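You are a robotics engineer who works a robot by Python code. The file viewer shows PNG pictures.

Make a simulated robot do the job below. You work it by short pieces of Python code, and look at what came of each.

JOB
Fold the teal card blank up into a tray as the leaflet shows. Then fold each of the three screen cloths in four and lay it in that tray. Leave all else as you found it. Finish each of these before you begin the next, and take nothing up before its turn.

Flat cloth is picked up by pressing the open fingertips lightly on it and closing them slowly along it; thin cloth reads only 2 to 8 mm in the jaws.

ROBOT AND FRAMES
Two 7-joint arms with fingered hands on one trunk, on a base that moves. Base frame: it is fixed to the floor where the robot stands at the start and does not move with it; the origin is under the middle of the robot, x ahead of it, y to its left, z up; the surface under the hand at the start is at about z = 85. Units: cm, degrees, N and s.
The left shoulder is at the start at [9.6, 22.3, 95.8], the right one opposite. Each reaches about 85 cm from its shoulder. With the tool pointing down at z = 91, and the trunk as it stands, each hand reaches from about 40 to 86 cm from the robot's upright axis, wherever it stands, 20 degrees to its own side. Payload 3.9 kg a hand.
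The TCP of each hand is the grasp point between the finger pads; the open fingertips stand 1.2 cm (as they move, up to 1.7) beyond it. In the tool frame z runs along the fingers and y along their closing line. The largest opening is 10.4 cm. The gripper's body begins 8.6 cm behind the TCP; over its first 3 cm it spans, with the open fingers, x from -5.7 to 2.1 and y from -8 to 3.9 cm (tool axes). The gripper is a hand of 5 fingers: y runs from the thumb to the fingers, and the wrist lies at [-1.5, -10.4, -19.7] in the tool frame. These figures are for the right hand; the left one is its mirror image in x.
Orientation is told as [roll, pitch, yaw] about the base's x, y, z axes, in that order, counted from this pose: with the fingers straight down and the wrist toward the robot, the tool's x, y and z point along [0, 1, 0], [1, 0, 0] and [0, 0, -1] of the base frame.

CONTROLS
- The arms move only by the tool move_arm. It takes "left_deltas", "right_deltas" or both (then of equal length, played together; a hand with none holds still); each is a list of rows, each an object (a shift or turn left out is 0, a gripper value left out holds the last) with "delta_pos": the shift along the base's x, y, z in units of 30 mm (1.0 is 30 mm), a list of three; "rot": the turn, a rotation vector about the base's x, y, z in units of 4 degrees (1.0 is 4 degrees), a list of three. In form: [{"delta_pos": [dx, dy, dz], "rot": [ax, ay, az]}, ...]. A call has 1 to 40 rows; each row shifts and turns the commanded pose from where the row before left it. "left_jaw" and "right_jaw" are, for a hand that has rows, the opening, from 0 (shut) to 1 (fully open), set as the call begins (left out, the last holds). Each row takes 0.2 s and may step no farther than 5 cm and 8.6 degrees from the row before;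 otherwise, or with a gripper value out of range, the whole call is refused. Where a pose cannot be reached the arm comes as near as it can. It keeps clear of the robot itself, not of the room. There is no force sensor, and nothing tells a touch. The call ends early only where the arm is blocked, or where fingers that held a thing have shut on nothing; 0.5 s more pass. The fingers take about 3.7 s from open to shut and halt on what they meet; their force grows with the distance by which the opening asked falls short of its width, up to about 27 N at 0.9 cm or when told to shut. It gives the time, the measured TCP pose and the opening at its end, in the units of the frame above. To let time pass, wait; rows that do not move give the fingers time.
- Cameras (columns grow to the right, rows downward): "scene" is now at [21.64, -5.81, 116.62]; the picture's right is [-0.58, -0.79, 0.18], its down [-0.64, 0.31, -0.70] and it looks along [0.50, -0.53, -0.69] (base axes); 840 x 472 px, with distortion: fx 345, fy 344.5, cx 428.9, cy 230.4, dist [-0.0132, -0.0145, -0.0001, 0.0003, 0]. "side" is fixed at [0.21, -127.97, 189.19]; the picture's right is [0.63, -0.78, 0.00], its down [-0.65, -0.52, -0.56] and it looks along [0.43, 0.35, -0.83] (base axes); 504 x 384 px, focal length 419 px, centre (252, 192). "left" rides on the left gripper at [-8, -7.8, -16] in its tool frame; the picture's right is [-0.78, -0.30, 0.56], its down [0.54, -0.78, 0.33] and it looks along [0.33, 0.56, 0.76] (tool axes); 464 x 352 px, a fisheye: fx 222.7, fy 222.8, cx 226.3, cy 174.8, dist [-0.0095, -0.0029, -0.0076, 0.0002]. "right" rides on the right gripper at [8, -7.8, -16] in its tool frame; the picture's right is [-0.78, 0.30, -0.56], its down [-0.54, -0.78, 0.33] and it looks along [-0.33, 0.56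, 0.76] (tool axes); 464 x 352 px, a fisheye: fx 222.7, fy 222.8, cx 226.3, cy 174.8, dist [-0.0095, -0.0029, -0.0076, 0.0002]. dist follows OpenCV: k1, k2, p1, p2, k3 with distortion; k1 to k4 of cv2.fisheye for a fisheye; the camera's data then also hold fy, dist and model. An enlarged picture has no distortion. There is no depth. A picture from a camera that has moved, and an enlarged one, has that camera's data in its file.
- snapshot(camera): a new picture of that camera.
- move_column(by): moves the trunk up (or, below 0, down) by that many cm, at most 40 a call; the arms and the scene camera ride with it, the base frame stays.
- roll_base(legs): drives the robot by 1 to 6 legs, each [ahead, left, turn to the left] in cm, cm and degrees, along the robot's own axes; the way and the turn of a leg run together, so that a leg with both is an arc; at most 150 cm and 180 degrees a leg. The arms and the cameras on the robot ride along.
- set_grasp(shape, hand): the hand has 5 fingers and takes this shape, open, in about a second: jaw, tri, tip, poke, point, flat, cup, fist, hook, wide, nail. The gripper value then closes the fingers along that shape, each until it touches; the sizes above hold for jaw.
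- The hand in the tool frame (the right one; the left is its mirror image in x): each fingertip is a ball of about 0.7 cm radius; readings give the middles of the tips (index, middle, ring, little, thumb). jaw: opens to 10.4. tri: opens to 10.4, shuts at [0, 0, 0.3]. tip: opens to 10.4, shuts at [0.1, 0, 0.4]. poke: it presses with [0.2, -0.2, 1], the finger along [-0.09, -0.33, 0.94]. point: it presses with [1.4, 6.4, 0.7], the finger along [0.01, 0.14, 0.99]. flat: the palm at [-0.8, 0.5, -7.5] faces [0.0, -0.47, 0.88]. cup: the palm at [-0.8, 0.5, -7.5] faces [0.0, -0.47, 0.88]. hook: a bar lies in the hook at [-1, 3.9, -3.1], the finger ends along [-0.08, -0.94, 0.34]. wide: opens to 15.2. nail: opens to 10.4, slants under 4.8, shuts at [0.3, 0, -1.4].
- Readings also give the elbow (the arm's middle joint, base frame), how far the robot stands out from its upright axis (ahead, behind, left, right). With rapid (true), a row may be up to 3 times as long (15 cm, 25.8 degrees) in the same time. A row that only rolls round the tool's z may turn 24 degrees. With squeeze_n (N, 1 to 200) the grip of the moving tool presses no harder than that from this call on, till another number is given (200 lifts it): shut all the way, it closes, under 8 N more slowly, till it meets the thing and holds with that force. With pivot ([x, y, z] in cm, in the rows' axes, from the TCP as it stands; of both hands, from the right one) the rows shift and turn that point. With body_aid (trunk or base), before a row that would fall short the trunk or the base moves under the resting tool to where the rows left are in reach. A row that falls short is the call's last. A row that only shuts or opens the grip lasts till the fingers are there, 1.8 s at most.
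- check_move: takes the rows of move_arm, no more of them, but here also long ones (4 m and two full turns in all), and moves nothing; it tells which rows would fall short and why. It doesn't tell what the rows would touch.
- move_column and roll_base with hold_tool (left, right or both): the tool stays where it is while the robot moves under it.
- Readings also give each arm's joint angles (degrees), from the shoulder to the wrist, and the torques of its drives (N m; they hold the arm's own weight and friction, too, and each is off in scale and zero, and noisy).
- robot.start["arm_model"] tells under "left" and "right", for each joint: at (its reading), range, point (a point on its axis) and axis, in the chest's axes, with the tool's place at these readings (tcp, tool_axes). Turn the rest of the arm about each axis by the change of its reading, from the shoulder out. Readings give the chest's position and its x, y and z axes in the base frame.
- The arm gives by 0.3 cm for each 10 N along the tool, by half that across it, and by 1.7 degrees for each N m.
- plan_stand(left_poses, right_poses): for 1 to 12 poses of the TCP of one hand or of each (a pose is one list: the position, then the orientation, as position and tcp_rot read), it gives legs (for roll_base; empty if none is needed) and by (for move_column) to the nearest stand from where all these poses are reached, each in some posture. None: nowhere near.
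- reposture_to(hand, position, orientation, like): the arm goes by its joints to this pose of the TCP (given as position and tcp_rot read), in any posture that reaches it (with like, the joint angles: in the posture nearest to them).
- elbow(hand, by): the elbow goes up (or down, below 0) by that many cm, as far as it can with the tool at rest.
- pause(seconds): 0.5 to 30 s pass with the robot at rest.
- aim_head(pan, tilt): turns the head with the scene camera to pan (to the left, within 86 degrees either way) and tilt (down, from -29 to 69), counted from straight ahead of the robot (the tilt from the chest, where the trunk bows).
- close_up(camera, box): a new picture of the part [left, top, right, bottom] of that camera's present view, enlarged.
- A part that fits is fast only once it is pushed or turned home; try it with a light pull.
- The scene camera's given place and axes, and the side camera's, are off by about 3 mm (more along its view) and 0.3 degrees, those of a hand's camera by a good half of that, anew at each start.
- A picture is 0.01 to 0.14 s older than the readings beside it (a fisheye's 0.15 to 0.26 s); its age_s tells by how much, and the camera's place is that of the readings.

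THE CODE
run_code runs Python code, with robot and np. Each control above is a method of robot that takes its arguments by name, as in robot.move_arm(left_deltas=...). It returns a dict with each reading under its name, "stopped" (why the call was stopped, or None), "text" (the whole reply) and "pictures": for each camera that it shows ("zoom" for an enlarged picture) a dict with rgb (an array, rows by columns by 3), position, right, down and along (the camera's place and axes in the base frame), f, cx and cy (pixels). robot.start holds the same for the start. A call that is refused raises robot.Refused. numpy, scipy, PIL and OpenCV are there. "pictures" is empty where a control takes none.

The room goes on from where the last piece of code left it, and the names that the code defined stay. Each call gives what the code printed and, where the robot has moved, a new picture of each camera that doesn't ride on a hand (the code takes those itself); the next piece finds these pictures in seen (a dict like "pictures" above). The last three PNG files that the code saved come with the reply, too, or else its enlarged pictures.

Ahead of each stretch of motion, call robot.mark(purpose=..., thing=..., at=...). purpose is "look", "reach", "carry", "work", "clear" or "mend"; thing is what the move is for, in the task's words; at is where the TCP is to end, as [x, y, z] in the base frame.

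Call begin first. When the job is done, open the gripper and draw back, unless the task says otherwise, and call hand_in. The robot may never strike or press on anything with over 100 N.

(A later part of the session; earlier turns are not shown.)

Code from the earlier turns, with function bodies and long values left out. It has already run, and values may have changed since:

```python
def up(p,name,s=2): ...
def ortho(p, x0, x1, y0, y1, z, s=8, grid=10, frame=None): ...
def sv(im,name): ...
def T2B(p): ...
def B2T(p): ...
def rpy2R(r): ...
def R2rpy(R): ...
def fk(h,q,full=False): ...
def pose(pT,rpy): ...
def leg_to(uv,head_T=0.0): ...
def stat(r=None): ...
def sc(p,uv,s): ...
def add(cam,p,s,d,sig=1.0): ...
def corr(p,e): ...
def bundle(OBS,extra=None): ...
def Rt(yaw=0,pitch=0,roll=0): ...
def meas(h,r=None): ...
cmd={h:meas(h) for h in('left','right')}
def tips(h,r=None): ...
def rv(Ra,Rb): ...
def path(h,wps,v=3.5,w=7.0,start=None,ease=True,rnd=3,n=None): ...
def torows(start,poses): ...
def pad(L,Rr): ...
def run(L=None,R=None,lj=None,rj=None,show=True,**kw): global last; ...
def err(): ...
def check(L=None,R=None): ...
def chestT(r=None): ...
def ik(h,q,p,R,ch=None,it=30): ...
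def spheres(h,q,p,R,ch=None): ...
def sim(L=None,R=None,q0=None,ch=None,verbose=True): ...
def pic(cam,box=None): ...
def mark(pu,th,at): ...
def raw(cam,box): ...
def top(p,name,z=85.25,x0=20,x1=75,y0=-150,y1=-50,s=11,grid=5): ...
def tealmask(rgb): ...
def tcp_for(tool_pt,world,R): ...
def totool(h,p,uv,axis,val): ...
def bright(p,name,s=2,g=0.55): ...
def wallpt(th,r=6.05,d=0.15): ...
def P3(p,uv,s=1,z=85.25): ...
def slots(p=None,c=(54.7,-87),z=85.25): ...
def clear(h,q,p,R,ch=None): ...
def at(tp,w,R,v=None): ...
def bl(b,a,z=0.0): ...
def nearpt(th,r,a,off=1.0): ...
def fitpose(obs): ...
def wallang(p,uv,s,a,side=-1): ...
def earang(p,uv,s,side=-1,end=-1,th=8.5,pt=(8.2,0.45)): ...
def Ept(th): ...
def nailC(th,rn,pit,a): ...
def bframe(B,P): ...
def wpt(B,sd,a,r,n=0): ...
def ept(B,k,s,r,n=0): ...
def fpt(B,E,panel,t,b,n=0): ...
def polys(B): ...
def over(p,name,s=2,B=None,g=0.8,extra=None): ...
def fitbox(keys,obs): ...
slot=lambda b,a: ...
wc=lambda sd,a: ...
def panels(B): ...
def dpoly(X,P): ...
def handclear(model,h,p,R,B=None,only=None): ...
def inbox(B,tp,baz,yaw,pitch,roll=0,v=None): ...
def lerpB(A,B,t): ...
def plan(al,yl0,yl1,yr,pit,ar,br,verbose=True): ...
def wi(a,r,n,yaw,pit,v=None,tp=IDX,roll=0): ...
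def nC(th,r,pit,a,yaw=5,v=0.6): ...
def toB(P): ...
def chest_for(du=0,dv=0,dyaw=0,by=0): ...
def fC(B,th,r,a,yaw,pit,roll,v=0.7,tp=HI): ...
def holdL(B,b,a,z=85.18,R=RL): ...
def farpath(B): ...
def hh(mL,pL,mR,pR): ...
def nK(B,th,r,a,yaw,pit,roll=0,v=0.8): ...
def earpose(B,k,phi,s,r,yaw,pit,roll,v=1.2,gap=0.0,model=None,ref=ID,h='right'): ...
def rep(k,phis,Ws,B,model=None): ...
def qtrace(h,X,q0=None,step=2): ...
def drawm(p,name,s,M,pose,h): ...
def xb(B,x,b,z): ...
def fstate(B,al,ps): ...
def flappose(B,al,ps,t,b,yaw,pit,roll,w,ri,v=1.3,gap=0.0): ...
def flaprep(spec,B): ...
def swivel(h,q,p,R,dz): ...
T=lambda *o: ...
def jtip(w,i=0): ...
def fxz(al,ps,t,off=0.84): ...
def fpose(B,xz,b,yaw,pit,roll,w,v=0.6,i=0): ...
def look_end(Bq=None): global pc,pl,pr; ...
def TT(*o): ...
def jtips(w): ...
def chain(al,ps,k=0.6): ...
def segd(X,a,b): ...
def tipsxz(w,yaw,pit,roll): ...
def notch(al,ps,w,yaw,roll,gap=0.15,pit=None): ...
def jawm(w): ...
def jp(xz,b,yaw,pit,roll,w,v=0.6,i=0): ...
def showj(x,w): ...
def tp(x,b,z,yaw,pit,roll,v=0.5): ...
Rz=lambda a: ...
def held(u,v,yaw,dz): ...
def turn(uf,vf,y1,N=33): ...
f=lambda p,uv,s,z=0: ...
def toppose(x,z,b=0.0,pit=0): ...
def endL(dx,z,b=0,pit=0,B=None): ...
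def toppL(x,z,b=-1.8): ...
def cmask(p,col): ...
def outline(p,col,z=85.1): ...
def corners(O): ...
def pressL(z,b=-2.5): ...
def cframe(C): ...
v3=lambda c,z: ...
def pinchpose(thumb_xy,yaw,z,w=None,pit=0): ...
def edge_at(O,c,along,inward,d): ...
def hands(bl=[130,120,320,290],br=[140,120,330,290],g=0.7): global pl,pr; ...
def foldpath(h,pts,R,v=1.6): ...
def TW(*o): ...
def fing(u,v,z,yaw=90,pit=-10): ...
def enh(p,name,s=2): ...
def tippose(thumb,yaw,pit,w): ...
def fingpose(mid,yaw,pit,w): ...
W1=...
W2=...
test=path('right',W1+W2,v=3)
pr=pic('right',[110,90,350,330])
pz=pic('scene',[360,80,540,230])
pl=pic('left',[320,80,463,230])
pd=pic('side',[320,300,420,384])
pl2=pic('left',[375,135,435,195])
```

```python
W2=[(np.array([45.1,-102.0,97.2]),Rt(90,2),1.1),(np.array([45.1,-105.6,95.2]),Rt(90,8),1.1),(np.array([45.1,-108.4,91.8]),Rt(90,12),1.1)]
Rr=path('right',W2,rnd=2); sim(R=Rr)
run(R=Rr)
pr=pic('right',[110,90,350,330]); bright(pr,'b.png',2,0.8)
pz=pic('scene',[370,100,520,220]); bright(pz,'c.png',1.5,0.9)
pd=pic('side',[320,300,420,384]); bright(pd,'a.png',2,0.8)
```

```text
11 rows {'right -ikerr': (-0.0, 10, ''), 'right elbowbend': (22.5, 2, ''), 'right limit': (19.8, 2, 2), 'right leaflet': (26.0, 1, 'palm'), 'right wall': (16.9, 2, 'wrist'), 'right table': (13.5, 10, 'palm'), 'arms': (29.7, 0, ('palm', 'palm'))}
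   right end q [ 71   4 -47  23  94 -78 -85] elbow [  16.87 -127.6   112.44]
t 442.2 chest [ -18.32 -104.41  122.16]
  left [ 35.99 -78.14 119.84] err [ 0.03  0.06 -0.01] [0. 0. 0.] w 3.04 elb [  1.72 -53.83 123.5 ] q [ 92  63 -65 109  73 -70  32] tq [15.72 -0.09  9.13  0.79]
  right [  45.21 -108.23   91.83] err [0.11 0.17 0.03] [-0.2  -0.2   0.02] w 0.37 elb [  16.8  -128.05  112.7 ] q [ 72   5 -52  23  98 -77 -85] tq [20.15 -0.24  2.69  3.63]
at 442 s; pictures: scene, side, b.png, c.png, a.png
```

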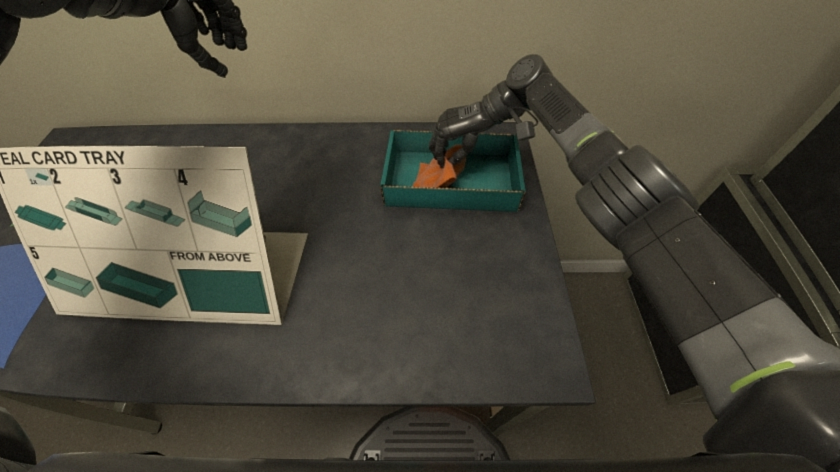

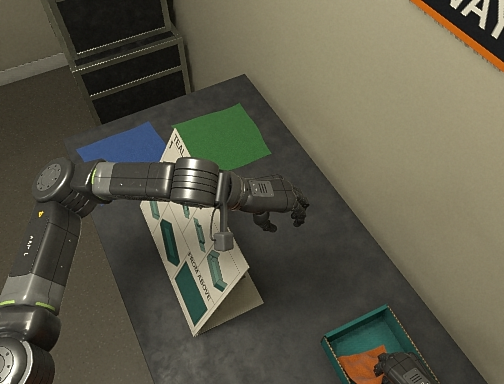

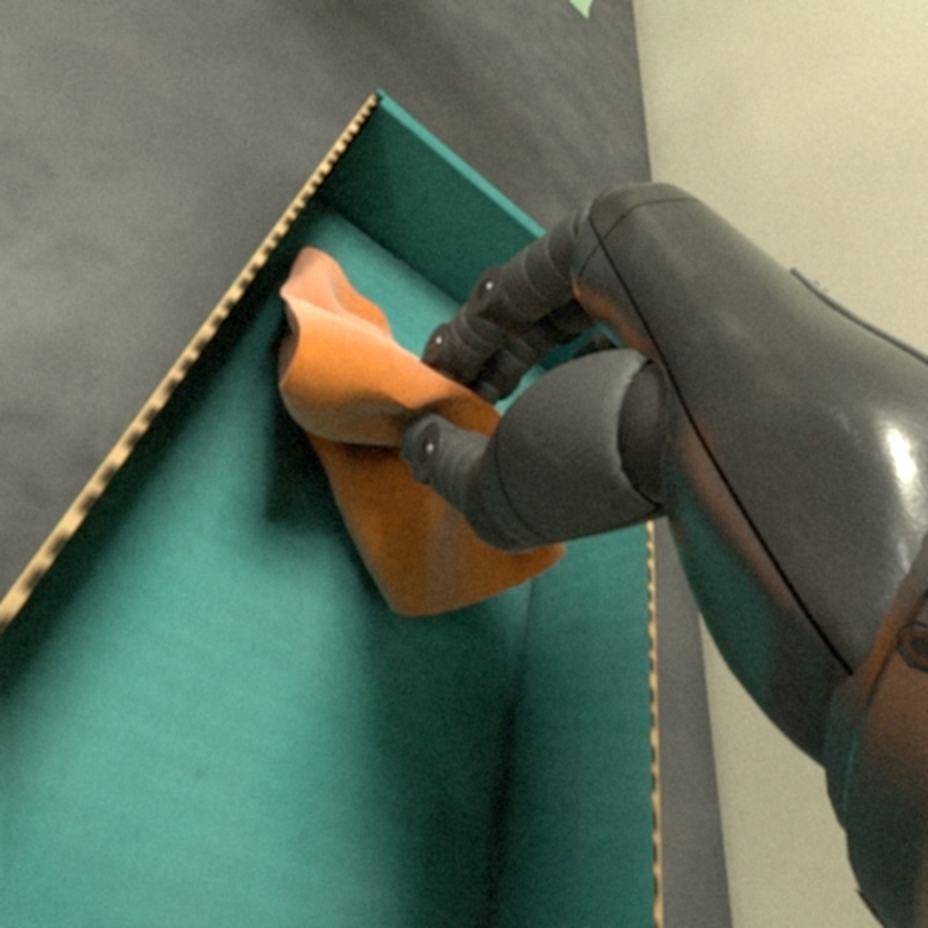

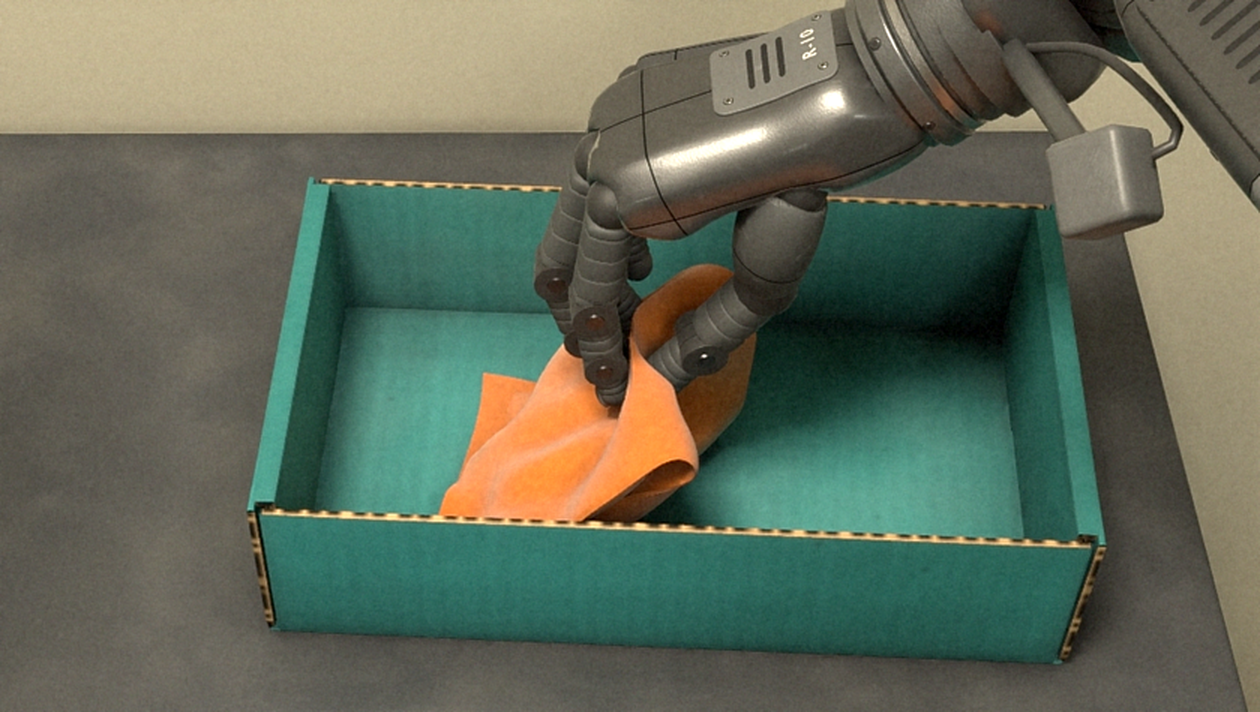

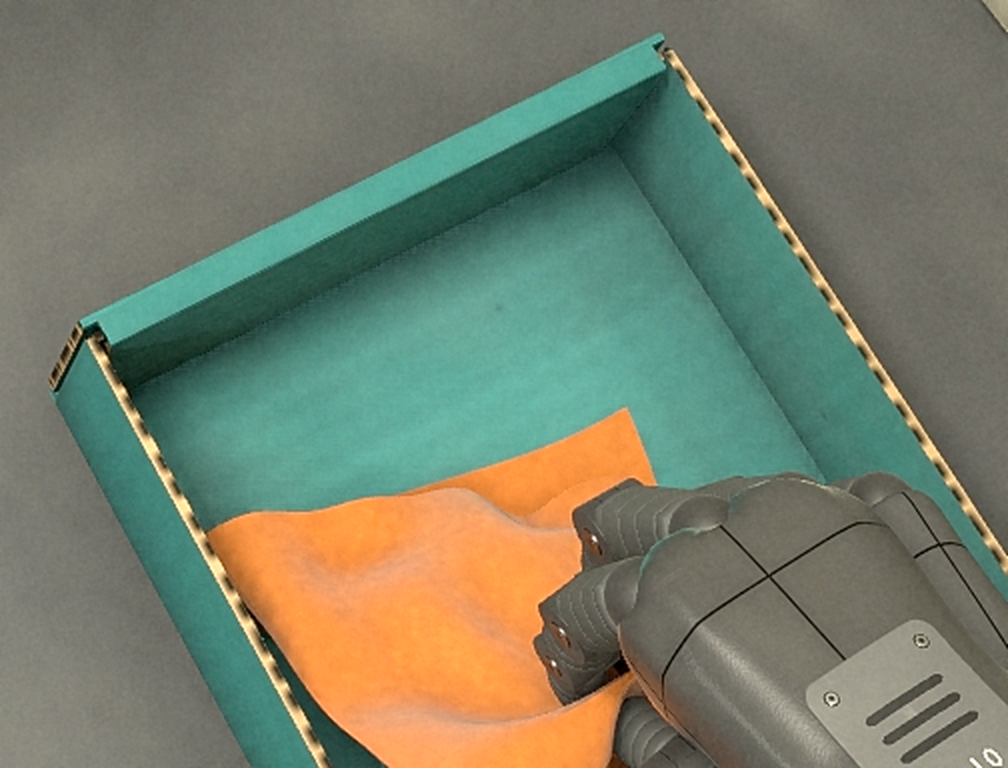

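```python
W3=[(np.array([45.1,-110.6,89.6]),Rt(90,12),1.0),(np.array([44.9,-112.0,87.2]),Rt(90,12),0.8)]
Rr=path('right',W3,rnd=2); sim(R=Rr); check(R=Rr)
```

```text
8 rows {'right -ikerr': (-0.3, 7, ''), 'right elbowbend': (4.0, 7, ''), 'right limit': (2.0, 7, 4), 'right leaflet': (33.2, 0, 'palm'), 'right wall': (16.9, 0, 'wrist'), 'right table': (8.9, 7, 'palm'), 'arms': (33.6, 0, ('upper', 'upper'))}
   right end q [  73    1  -50    4  100  -79 -101] elbow [  17.22 -125.54  113.61]
every row is in reach
right fingertips at the last pose, as now bent (base frame): [[29.6, -141.9, 87.0], [31.1, -142.7, 87.0], [32.5, -143.9, 87.2], [33.7, -144.5, 88.5], [29.5, -143.6, 87.0]]
at 442 s; pictures: scene, side
```

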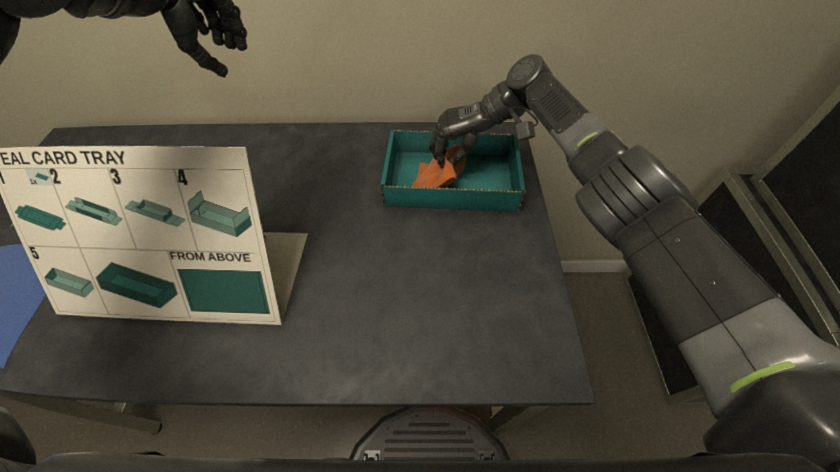

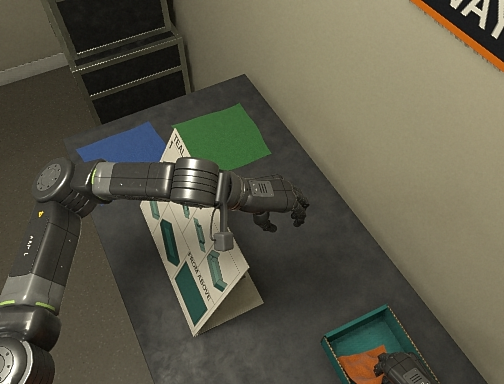

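```python
W3=[(np.array([45.3,-110.6,89.6]),Rt(91,13,-4),1.0),(np.array([45.4,-112.0,87.3]),Rt(92,14,-7),0.8)]
Rr=path('right',W3,rnd=2); sim(R=Rr)
run(R=Rr)
pr=pic('right',[110,90,350,330]); bright(pr,'b.png',2,0.8)
pz=pic('scene',[370,100,520,220]); bright(pz,'c.png',1.5,0.9)
pd=pic('side',[320,300,420,384]); bright(pd,'a.png',2,0.8)
```

```text
8 rows {'right -ikerr': (-0.0, 7, ''), 'right elbowbend': (23.6, 0, ''), 'right limit': (21.6, 0, 4), 'right leaflet': (33.1, 0, 'palm'), 'right wall': (17.0, 0, 'wrist'), 'right table': (9.1, 7, 'palm'), 'arms': (33.6, 0, ('upper', 'upper'))}
   right end q [ 65  10 -49  27 100 -73 -95] elbow [  15.44 -130.9   109.4 ]
t 444.0 chest [ -18.32 -104.44  122.16]
  left [ 35.99 -78.15 119.84] err [ 0.03  0.04 -0.01] [0. 0. 0.] w 3.04 elb [  1.72 -53.83 123.5 ] q [ 92  63 -65 109  73 -70  32] tq [15.41  0.45  9.27  0.32]
  right [  45.47 -111.85   87.39] err [0.07 0.15 0.09] [-0.1  -0.    0.26] w 0.37 elb [  15.36 -131.06  109.4 ] q [ 65  10 -49  28  99 -73 -94] tq [19.39 -0.07  2.73  3.85]
at 444 s; pictures: scene, side, b.png, c.png, a.png
```

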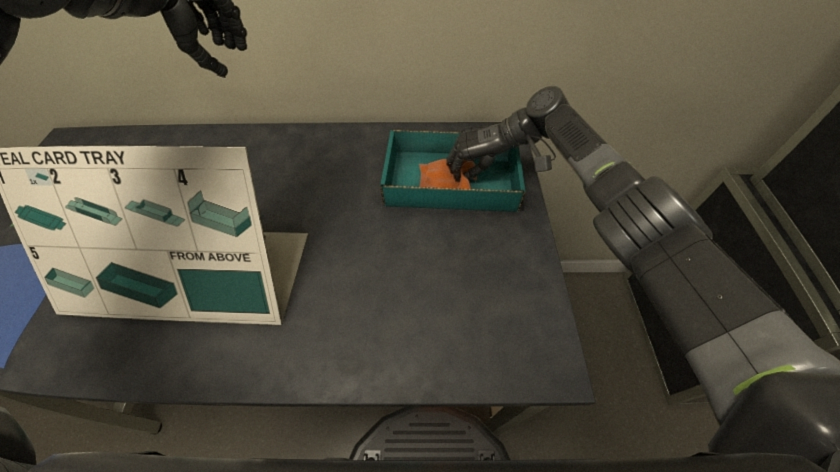

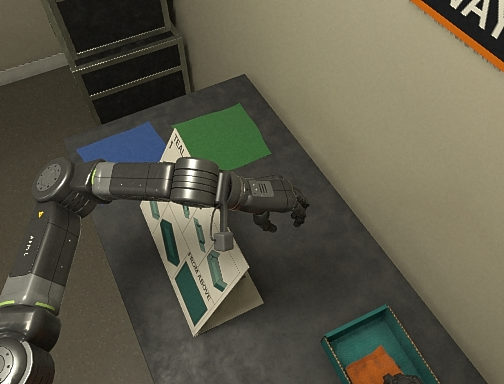

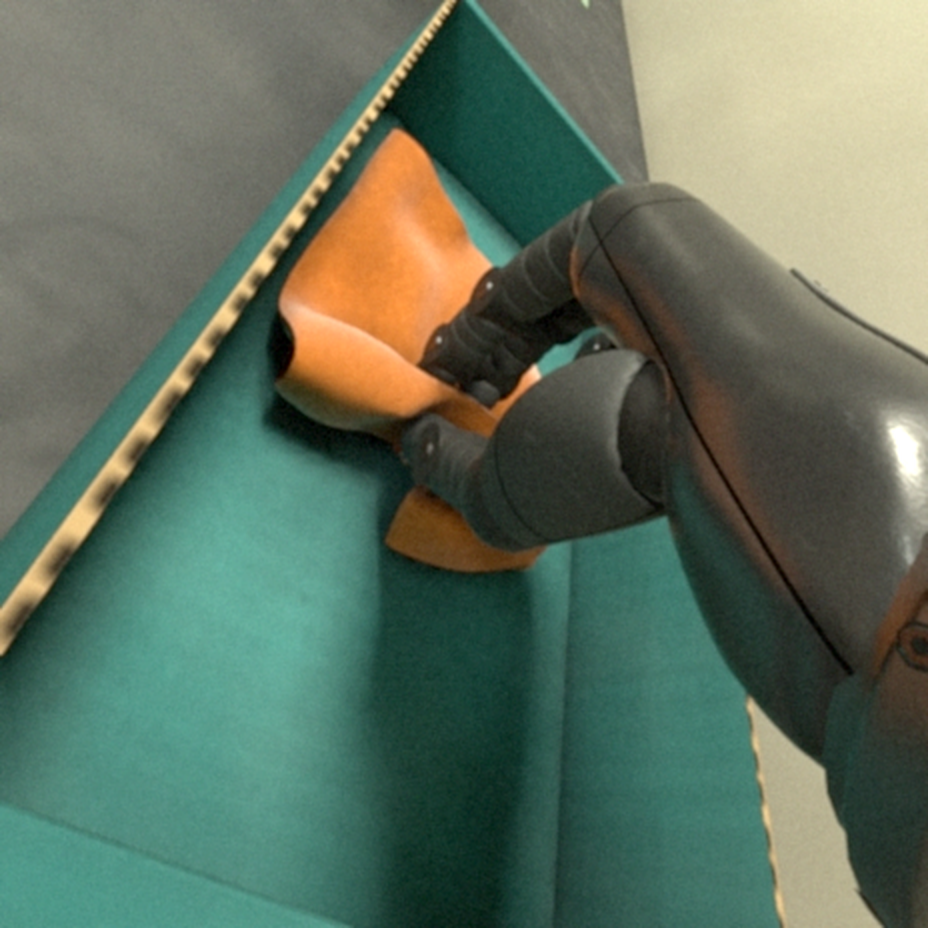

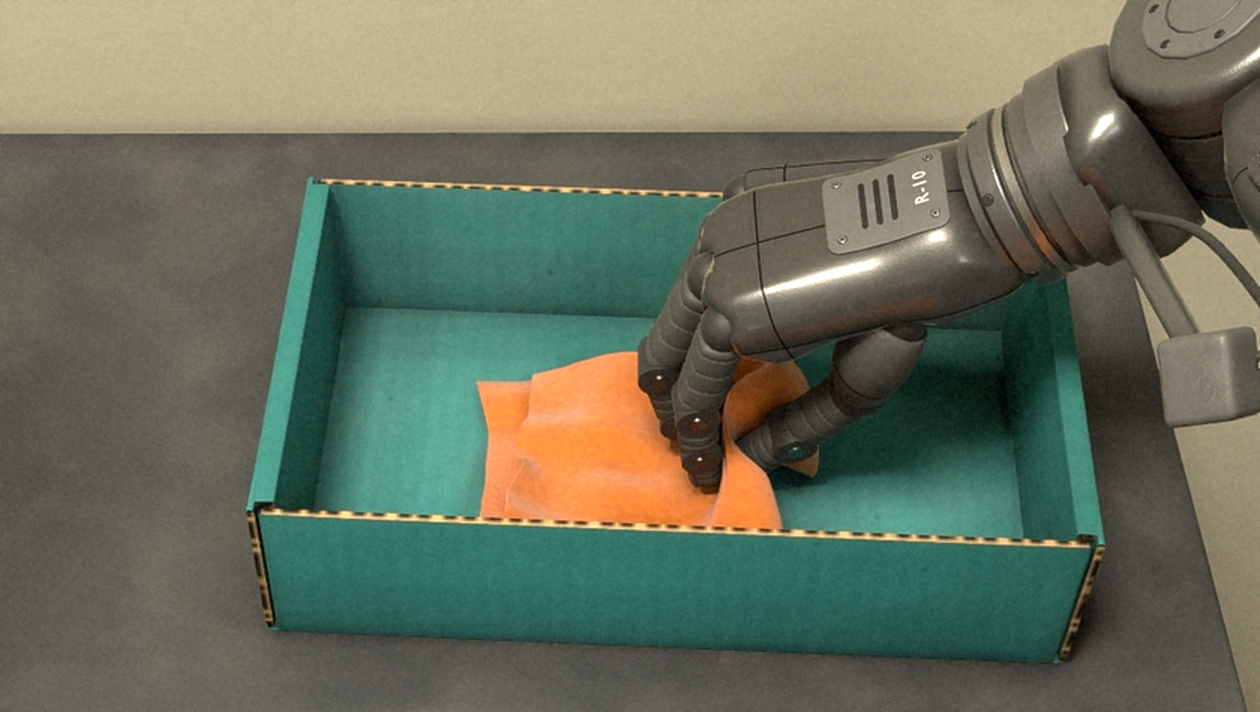

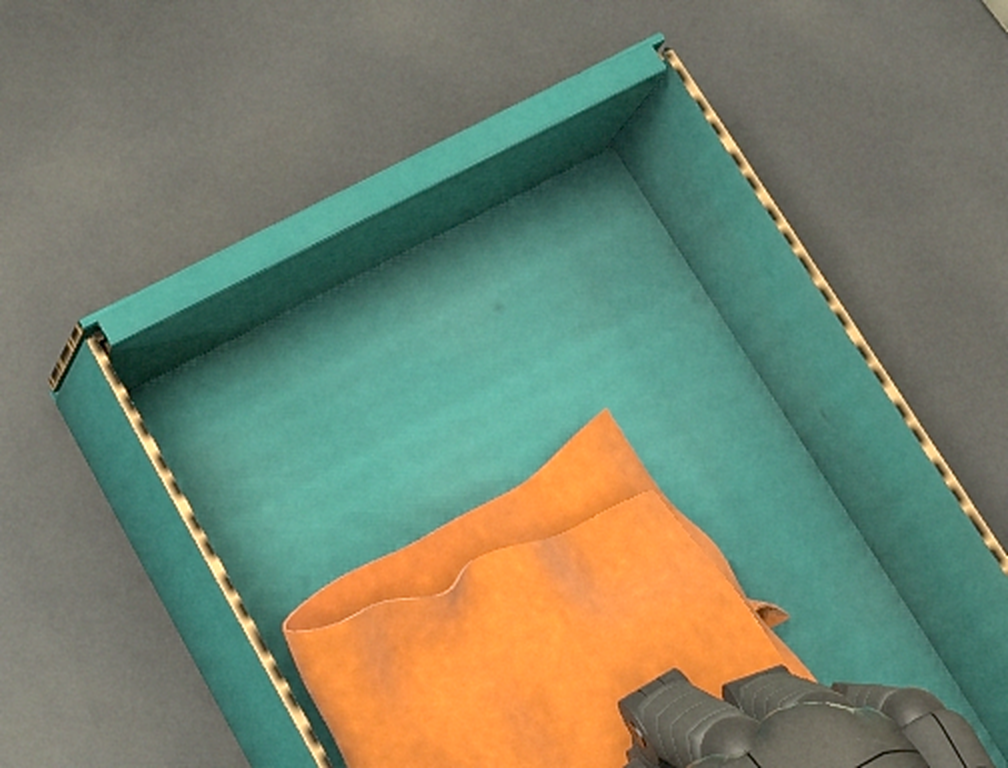

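```python
print(TW((pz,(815,474),1.5),(pr,(387,541),2)))
print('L3',TW((pz,(477,381),1.5),(pd,(606,409),2)),'top',TW((pz,(532,374),1.5),(pd,(648,491),2)),'x',P3(pd,(787,617),2,85.6),'NL',P3(pd,(285,626),2,86))
pl2=pic('left',[365,150,425,205]); bright(pl2,'b.png',2,0.8)
pr2=pic('right',[190,200,290,270]); bright(pr2,'a.png',2,0.6)
```

```text
(array([  46.03, -115.25,   85.64]), array([0.08, 0.08]))
L3 (array([  51.36, -102.18,   85.55]), array([0.01, 0.01])) top (array([  50.64, -104.4 ,   86.6 ]), array([0.03, 0.03])) x [  52.21 -108.51   85.6 ] NL [  40.65 -102.65   86.  ]
at 444 s; pictures: b.png, a.png
```

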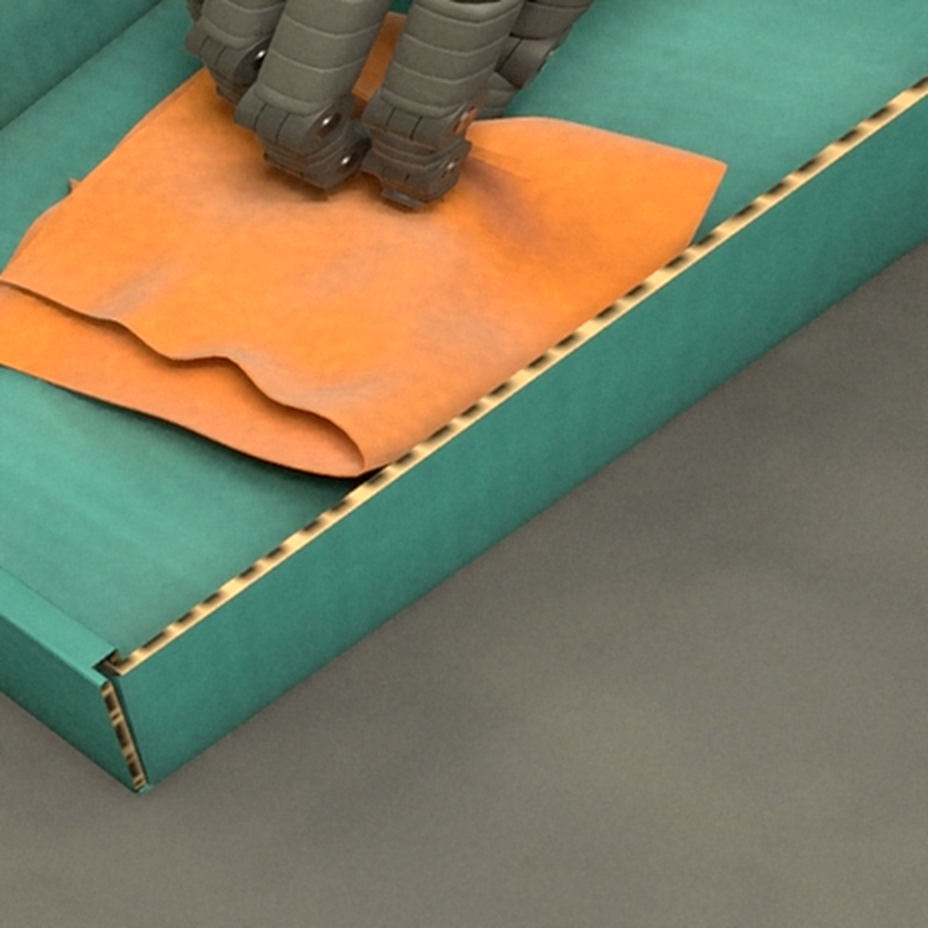

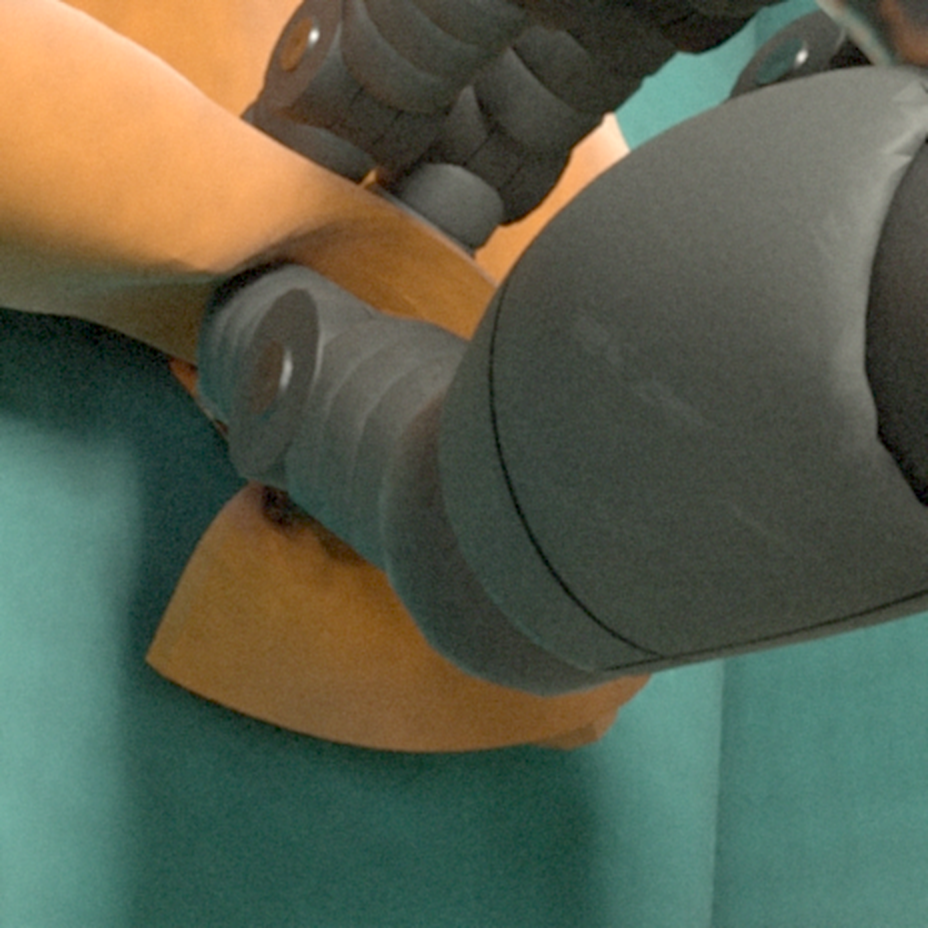

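```python
W1=[(np.array([45.2,-112.5,95.0]),Rt(90,6,-5),2.0),(np.array([45.0,-116.5,105.0]),Rt(88,0,-4),2.5),(np.array([45.0,-129.5,105.0]),Rt(87,-6,-4)),(np.array([45.0,-131.8,102.0]),Rt(87,-8,-4),2.0),(np.array([45.0,-131.5,98.0]),Rt(87,-10,-4),1.6)]
W2=[(np.array([45.1,-124,96.0]),Rt(87,-15,-4),1.4),(np.array([45.2,-117,94.5]),Rt(87,-20,-4),1.4),(np.array([45.3,-111.3,92.5]),Rt(87,-22,-4),1.2),(np.array([45.3,-110,89.5]),Rt(87,-22,-4),1.0),(np.array([45.3,-109.8,87.4]),Rt(87,-22,-4),0.8)]
test=path('right',W1+W2,v=3); sim(R=test); check(R=test)
for p_,R_ in test[-22::2]+[test[-1]]: print(np.round(p_,1),handclear(jawm(0.5),'right',p_,R_))
```

```text
41 rows {'right -ikerr': (-0.0, 40, ''), 'right elbowbend': (20.3, 40, ''), 'right limit': (18.3, 40, 4), 'right leaflet': (28.4, 40, 'palm'), 'right wall': (18.2, 40, 'wrist'), 'right table': (8.5, 40, 'palm'), 'arms': (32.4, 35, ('palm', 'wrist'))}
   right end q [ 75  -4 -69  20  76 -74 -68] elbow [  17.1  -122.23  114.23]
every row is in reach
right fingertips at the last pose, as now bent (base frame): [[30.8, -140.3, 86.8], [32.3, -141.1, 86.9], [33.6, -142.1, 87.5], [35.1, -142.1, 88.7], [30.7, -141.7, 87.6]]
[  45.  -129.    97.3] {}
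[  45.1 -126.3   96.6] {}
[  45.1 -123.6   95.9] {}
[  45.1 -120.9   95.3] {}
[  45.2 -118.2   94.8] {}
[  45.2 -115.8   94.1] {}
[  45.3 -113.6   93.3] {}
[  45.3 -111.6   92.3] {}
[  45.3 -110.5   90.7] {}
[  45.3 -110.    89. ] {'base': (2.3, 'idxT')}
[  45.3 -109.8   87.7] {'base': (0.98, 'idxT')}
[  45.3 -109.8   87.4] {'base': (0.72, 'idxT')}
at 444 s; pictures: scene, side
```

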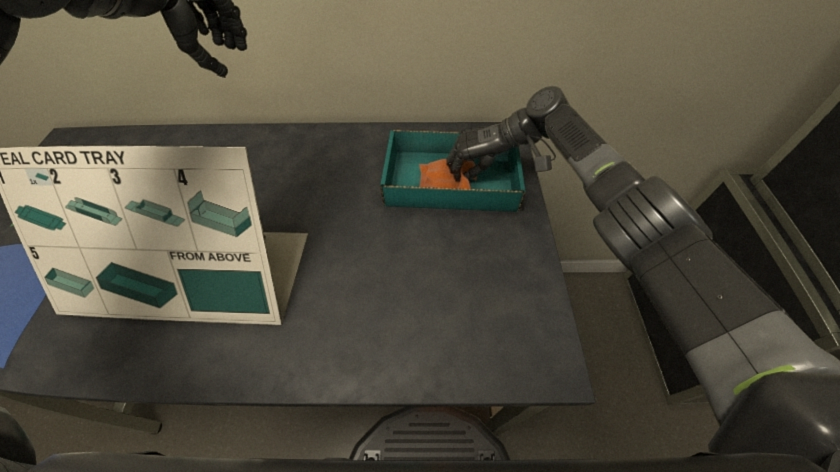

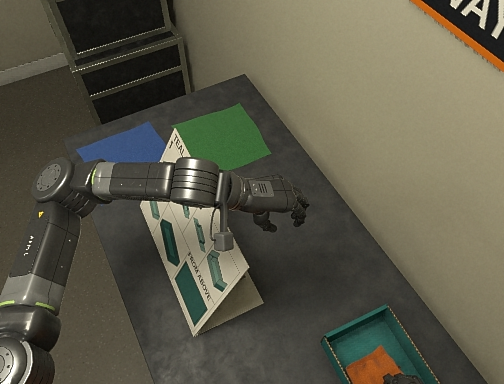

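```python
mark('mend','orange screen cloth',[45.3,-109.8,87.4])
run(R=path('right',W1,v=2.8))
pr=pic('right',[110,90,350,330]); bright(pr,'b.png',2,0.8)
pz=pic('scene',[440,80,620,240]); bright(pz,'c.png',1.5,0.9)
```

```text
t 448.5 chest [ -18.32 -104.53  122.16]
  left [ 35.99 -78.23 119.86] err [ 0.02 -0.03  0.01] [ 0.09 -0.03  0.03] w 3.04 elb [  1.72 -53.83 123.5 ] q [ 92  63 -65 109  73 -70  32] tq [15.03  0.67  9.03  0.56]
  right [  45.07 -131.45   98.03] err [0.07 0.05 0.03] [-0.1  -0.09  0.18] w 0.17 elb [  14.58 -140.95  116.5 ] q [ 78  28 -58  42  89 -88 -79] tq [19.45  1.01  3.8   2.34]
at 449 s; pictures: scene, side, b.png, c.png
```

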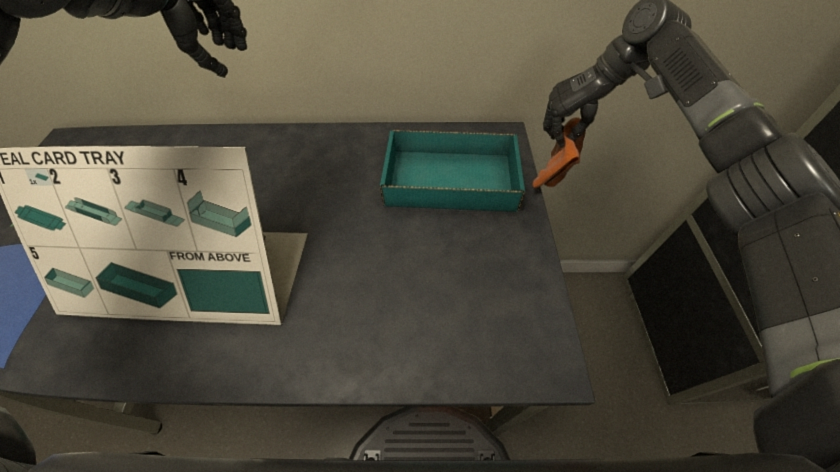

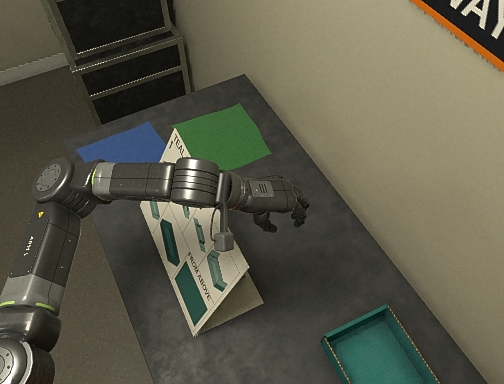

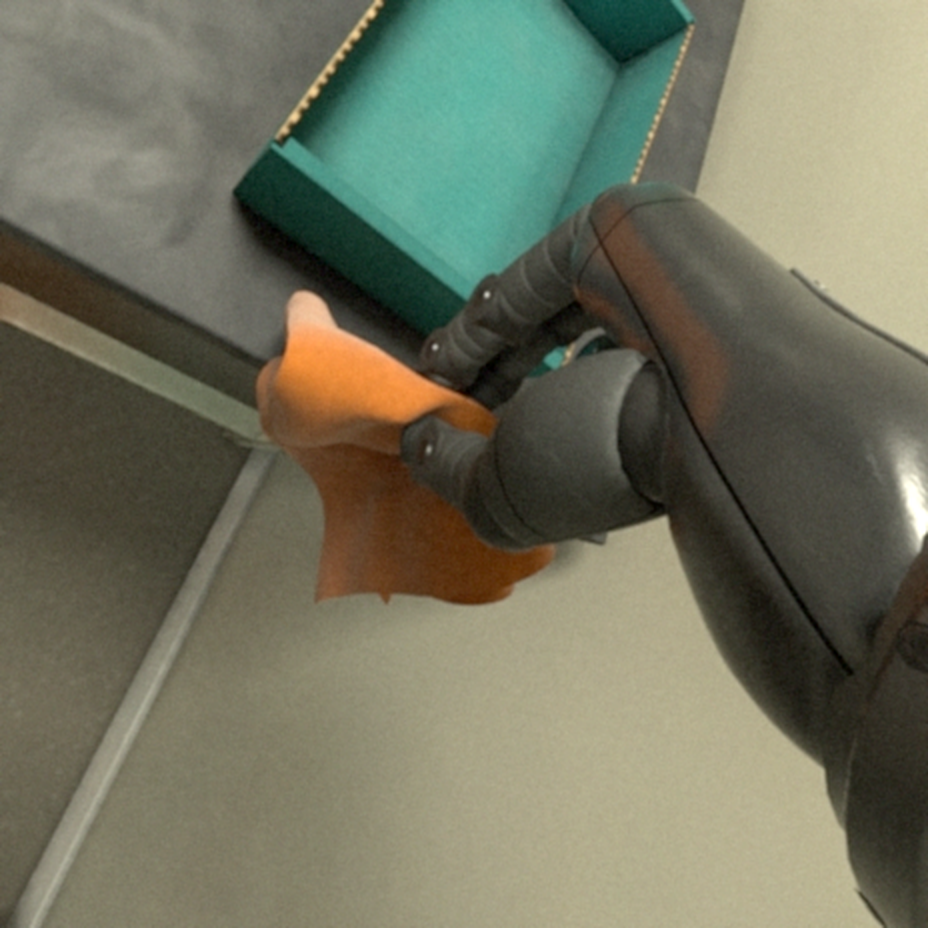

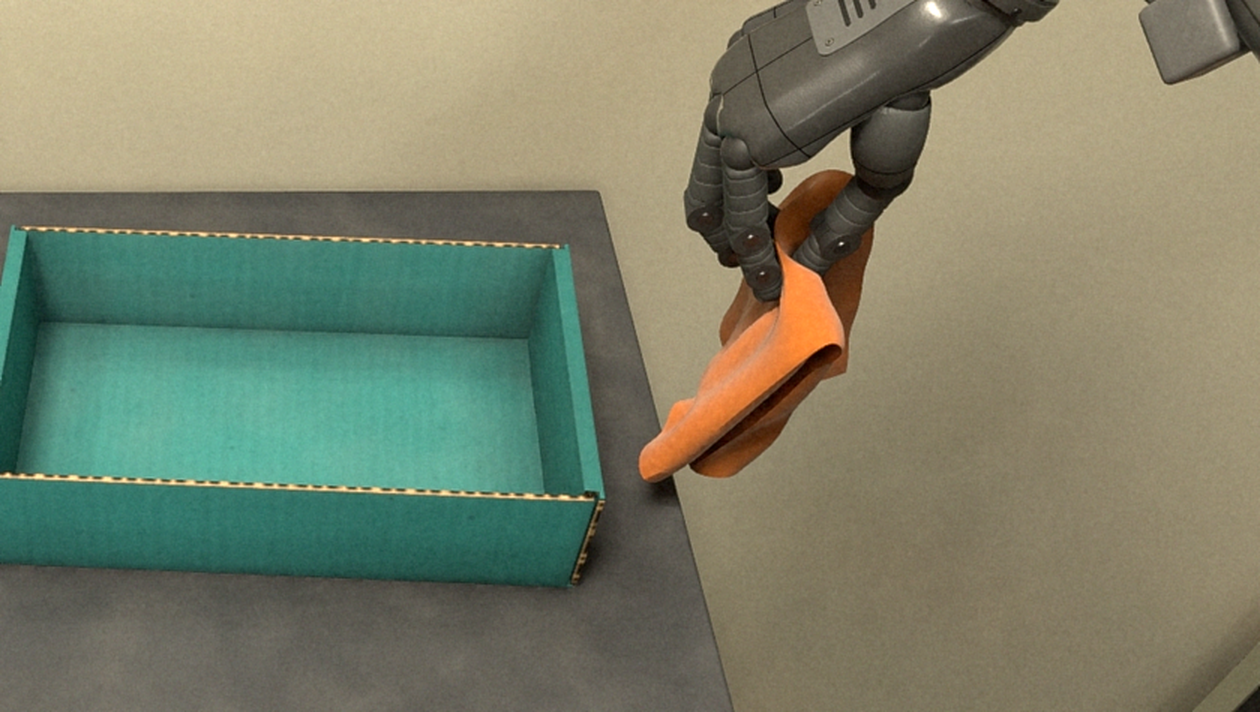

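```python
Rall=path('right',W2,rnd=3)
run(R=Rall[:-3])
pr=pic('right'); bright(pr,'b.png',2,0.8)
pz=pic('scene',[390,90,550,230]); bright(pz,'c.png',1.5,0.9)
pl2=pic('left',[370,135,440,205]); bright(pl2,'a.png',2,0.8)
```

```text
t 453.5 chest [ -18.32 -104.37  122.17]
  left [ 35.99 -78.15 119.83] err [ 0.03  0.04 -0.02] [0. 0. 0.] w 3.04 elb [  1.81 -53.79 123.5 ] q [ 92  63 -65 109  72 -70  32] tq [15.8   0.36  9.32  1.09]
  right [  45.31 -109.82   89.06] err [0.01 0.16 0.08] [-0.01 -0.19  0.13] w 0.02 elb [  17.27 -124.05  114.8 ] q [ 77  -2 -72  26  79 -75 -65] tq [19.63 -0.8   3.09  2.36]
at 454 s; pictures: scene, side, b.png, c.png, a.png
```

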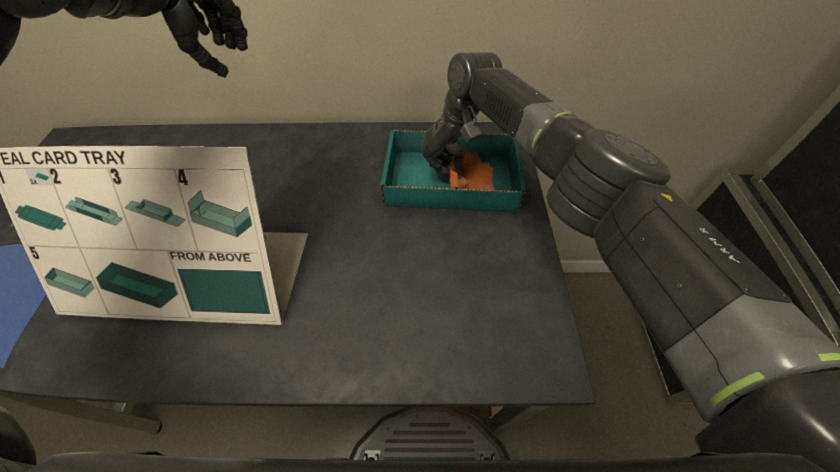

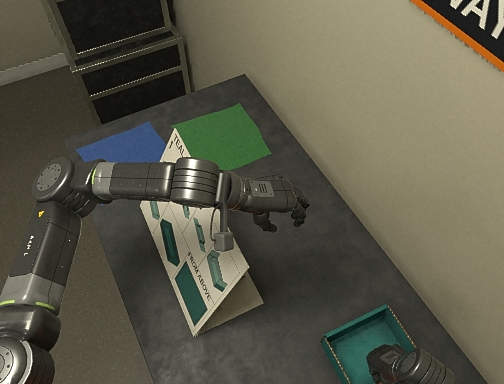

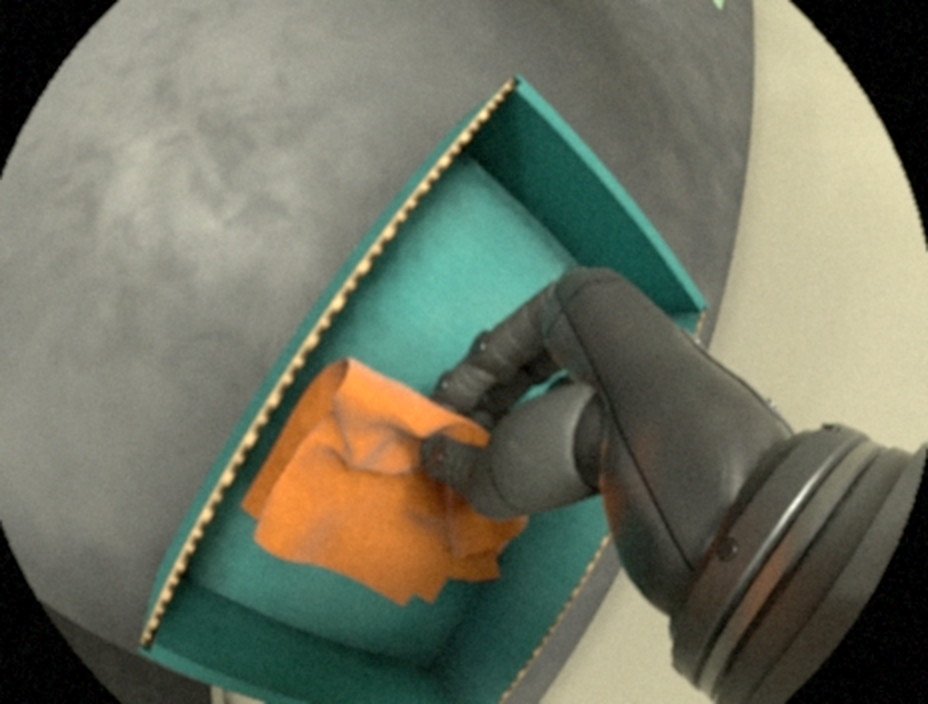

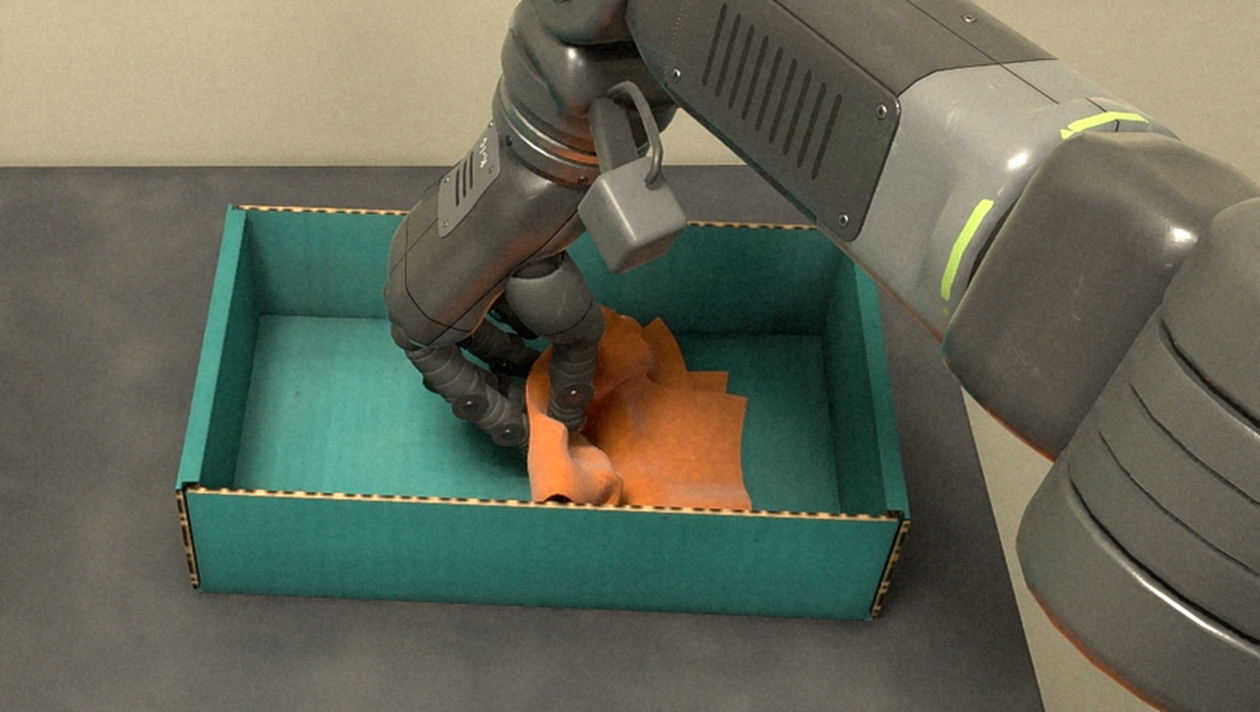

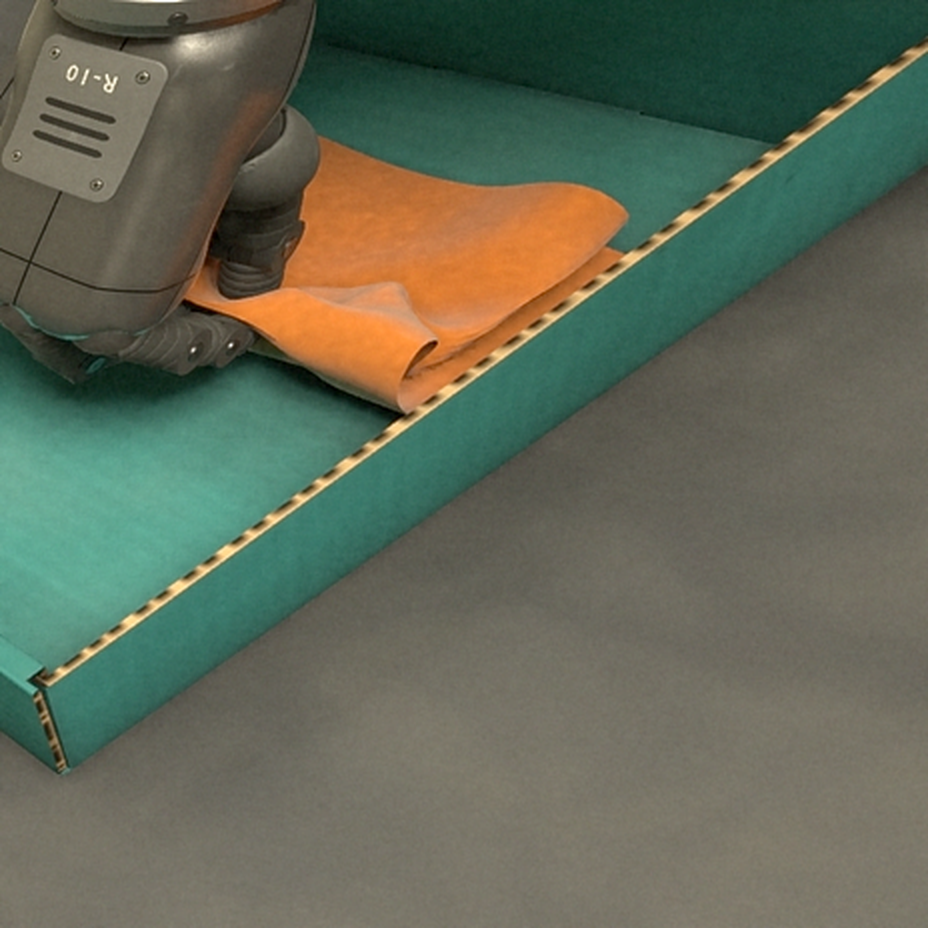

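```python
pr2=pic('right',[110,165,290,320]); bright(pr2,'b.png',2,0.7)
pz2=pic('scene',[440,135,510,200]); bright(pz2,'c.png',1.5,0.8)
for nm,a,b in (('c1',(745,397),(403,603)),('c2',(727,372),(432,601)),('c3',(660,318),(499,577))):
    print(nm,TW((pz,a,1.5),(pr,b,2)))
for nm,b in (('nearlow',(243,508)),('nearup',(256,540)),('loop',(348,360))): print(nm,P3(pr,b,2,85.6),P3(pr,b,2,87))
```

```text
c1 (array([  49.8 , -119.29,   85.79]), array([0.06, 0.06]))
c2 (array([  51.48, -118.65,   85.76]), array([0.05, 0.05]))
c3 (array([  54.19, -115.67,   86.67]), array([0.02, 0.02]))
nearlow [  39.64 -117.62   85.6 ] [  39.39 -117.15   87.  ]
nearup [  40.89 -118.87   85.6 ] [  40.56 -118.31   87.  ]
loop [  40.68 -108.96   85.6 ] [  40.37 -109.08   87.  ]
at 454 s; pictures: b.png, c.png
```

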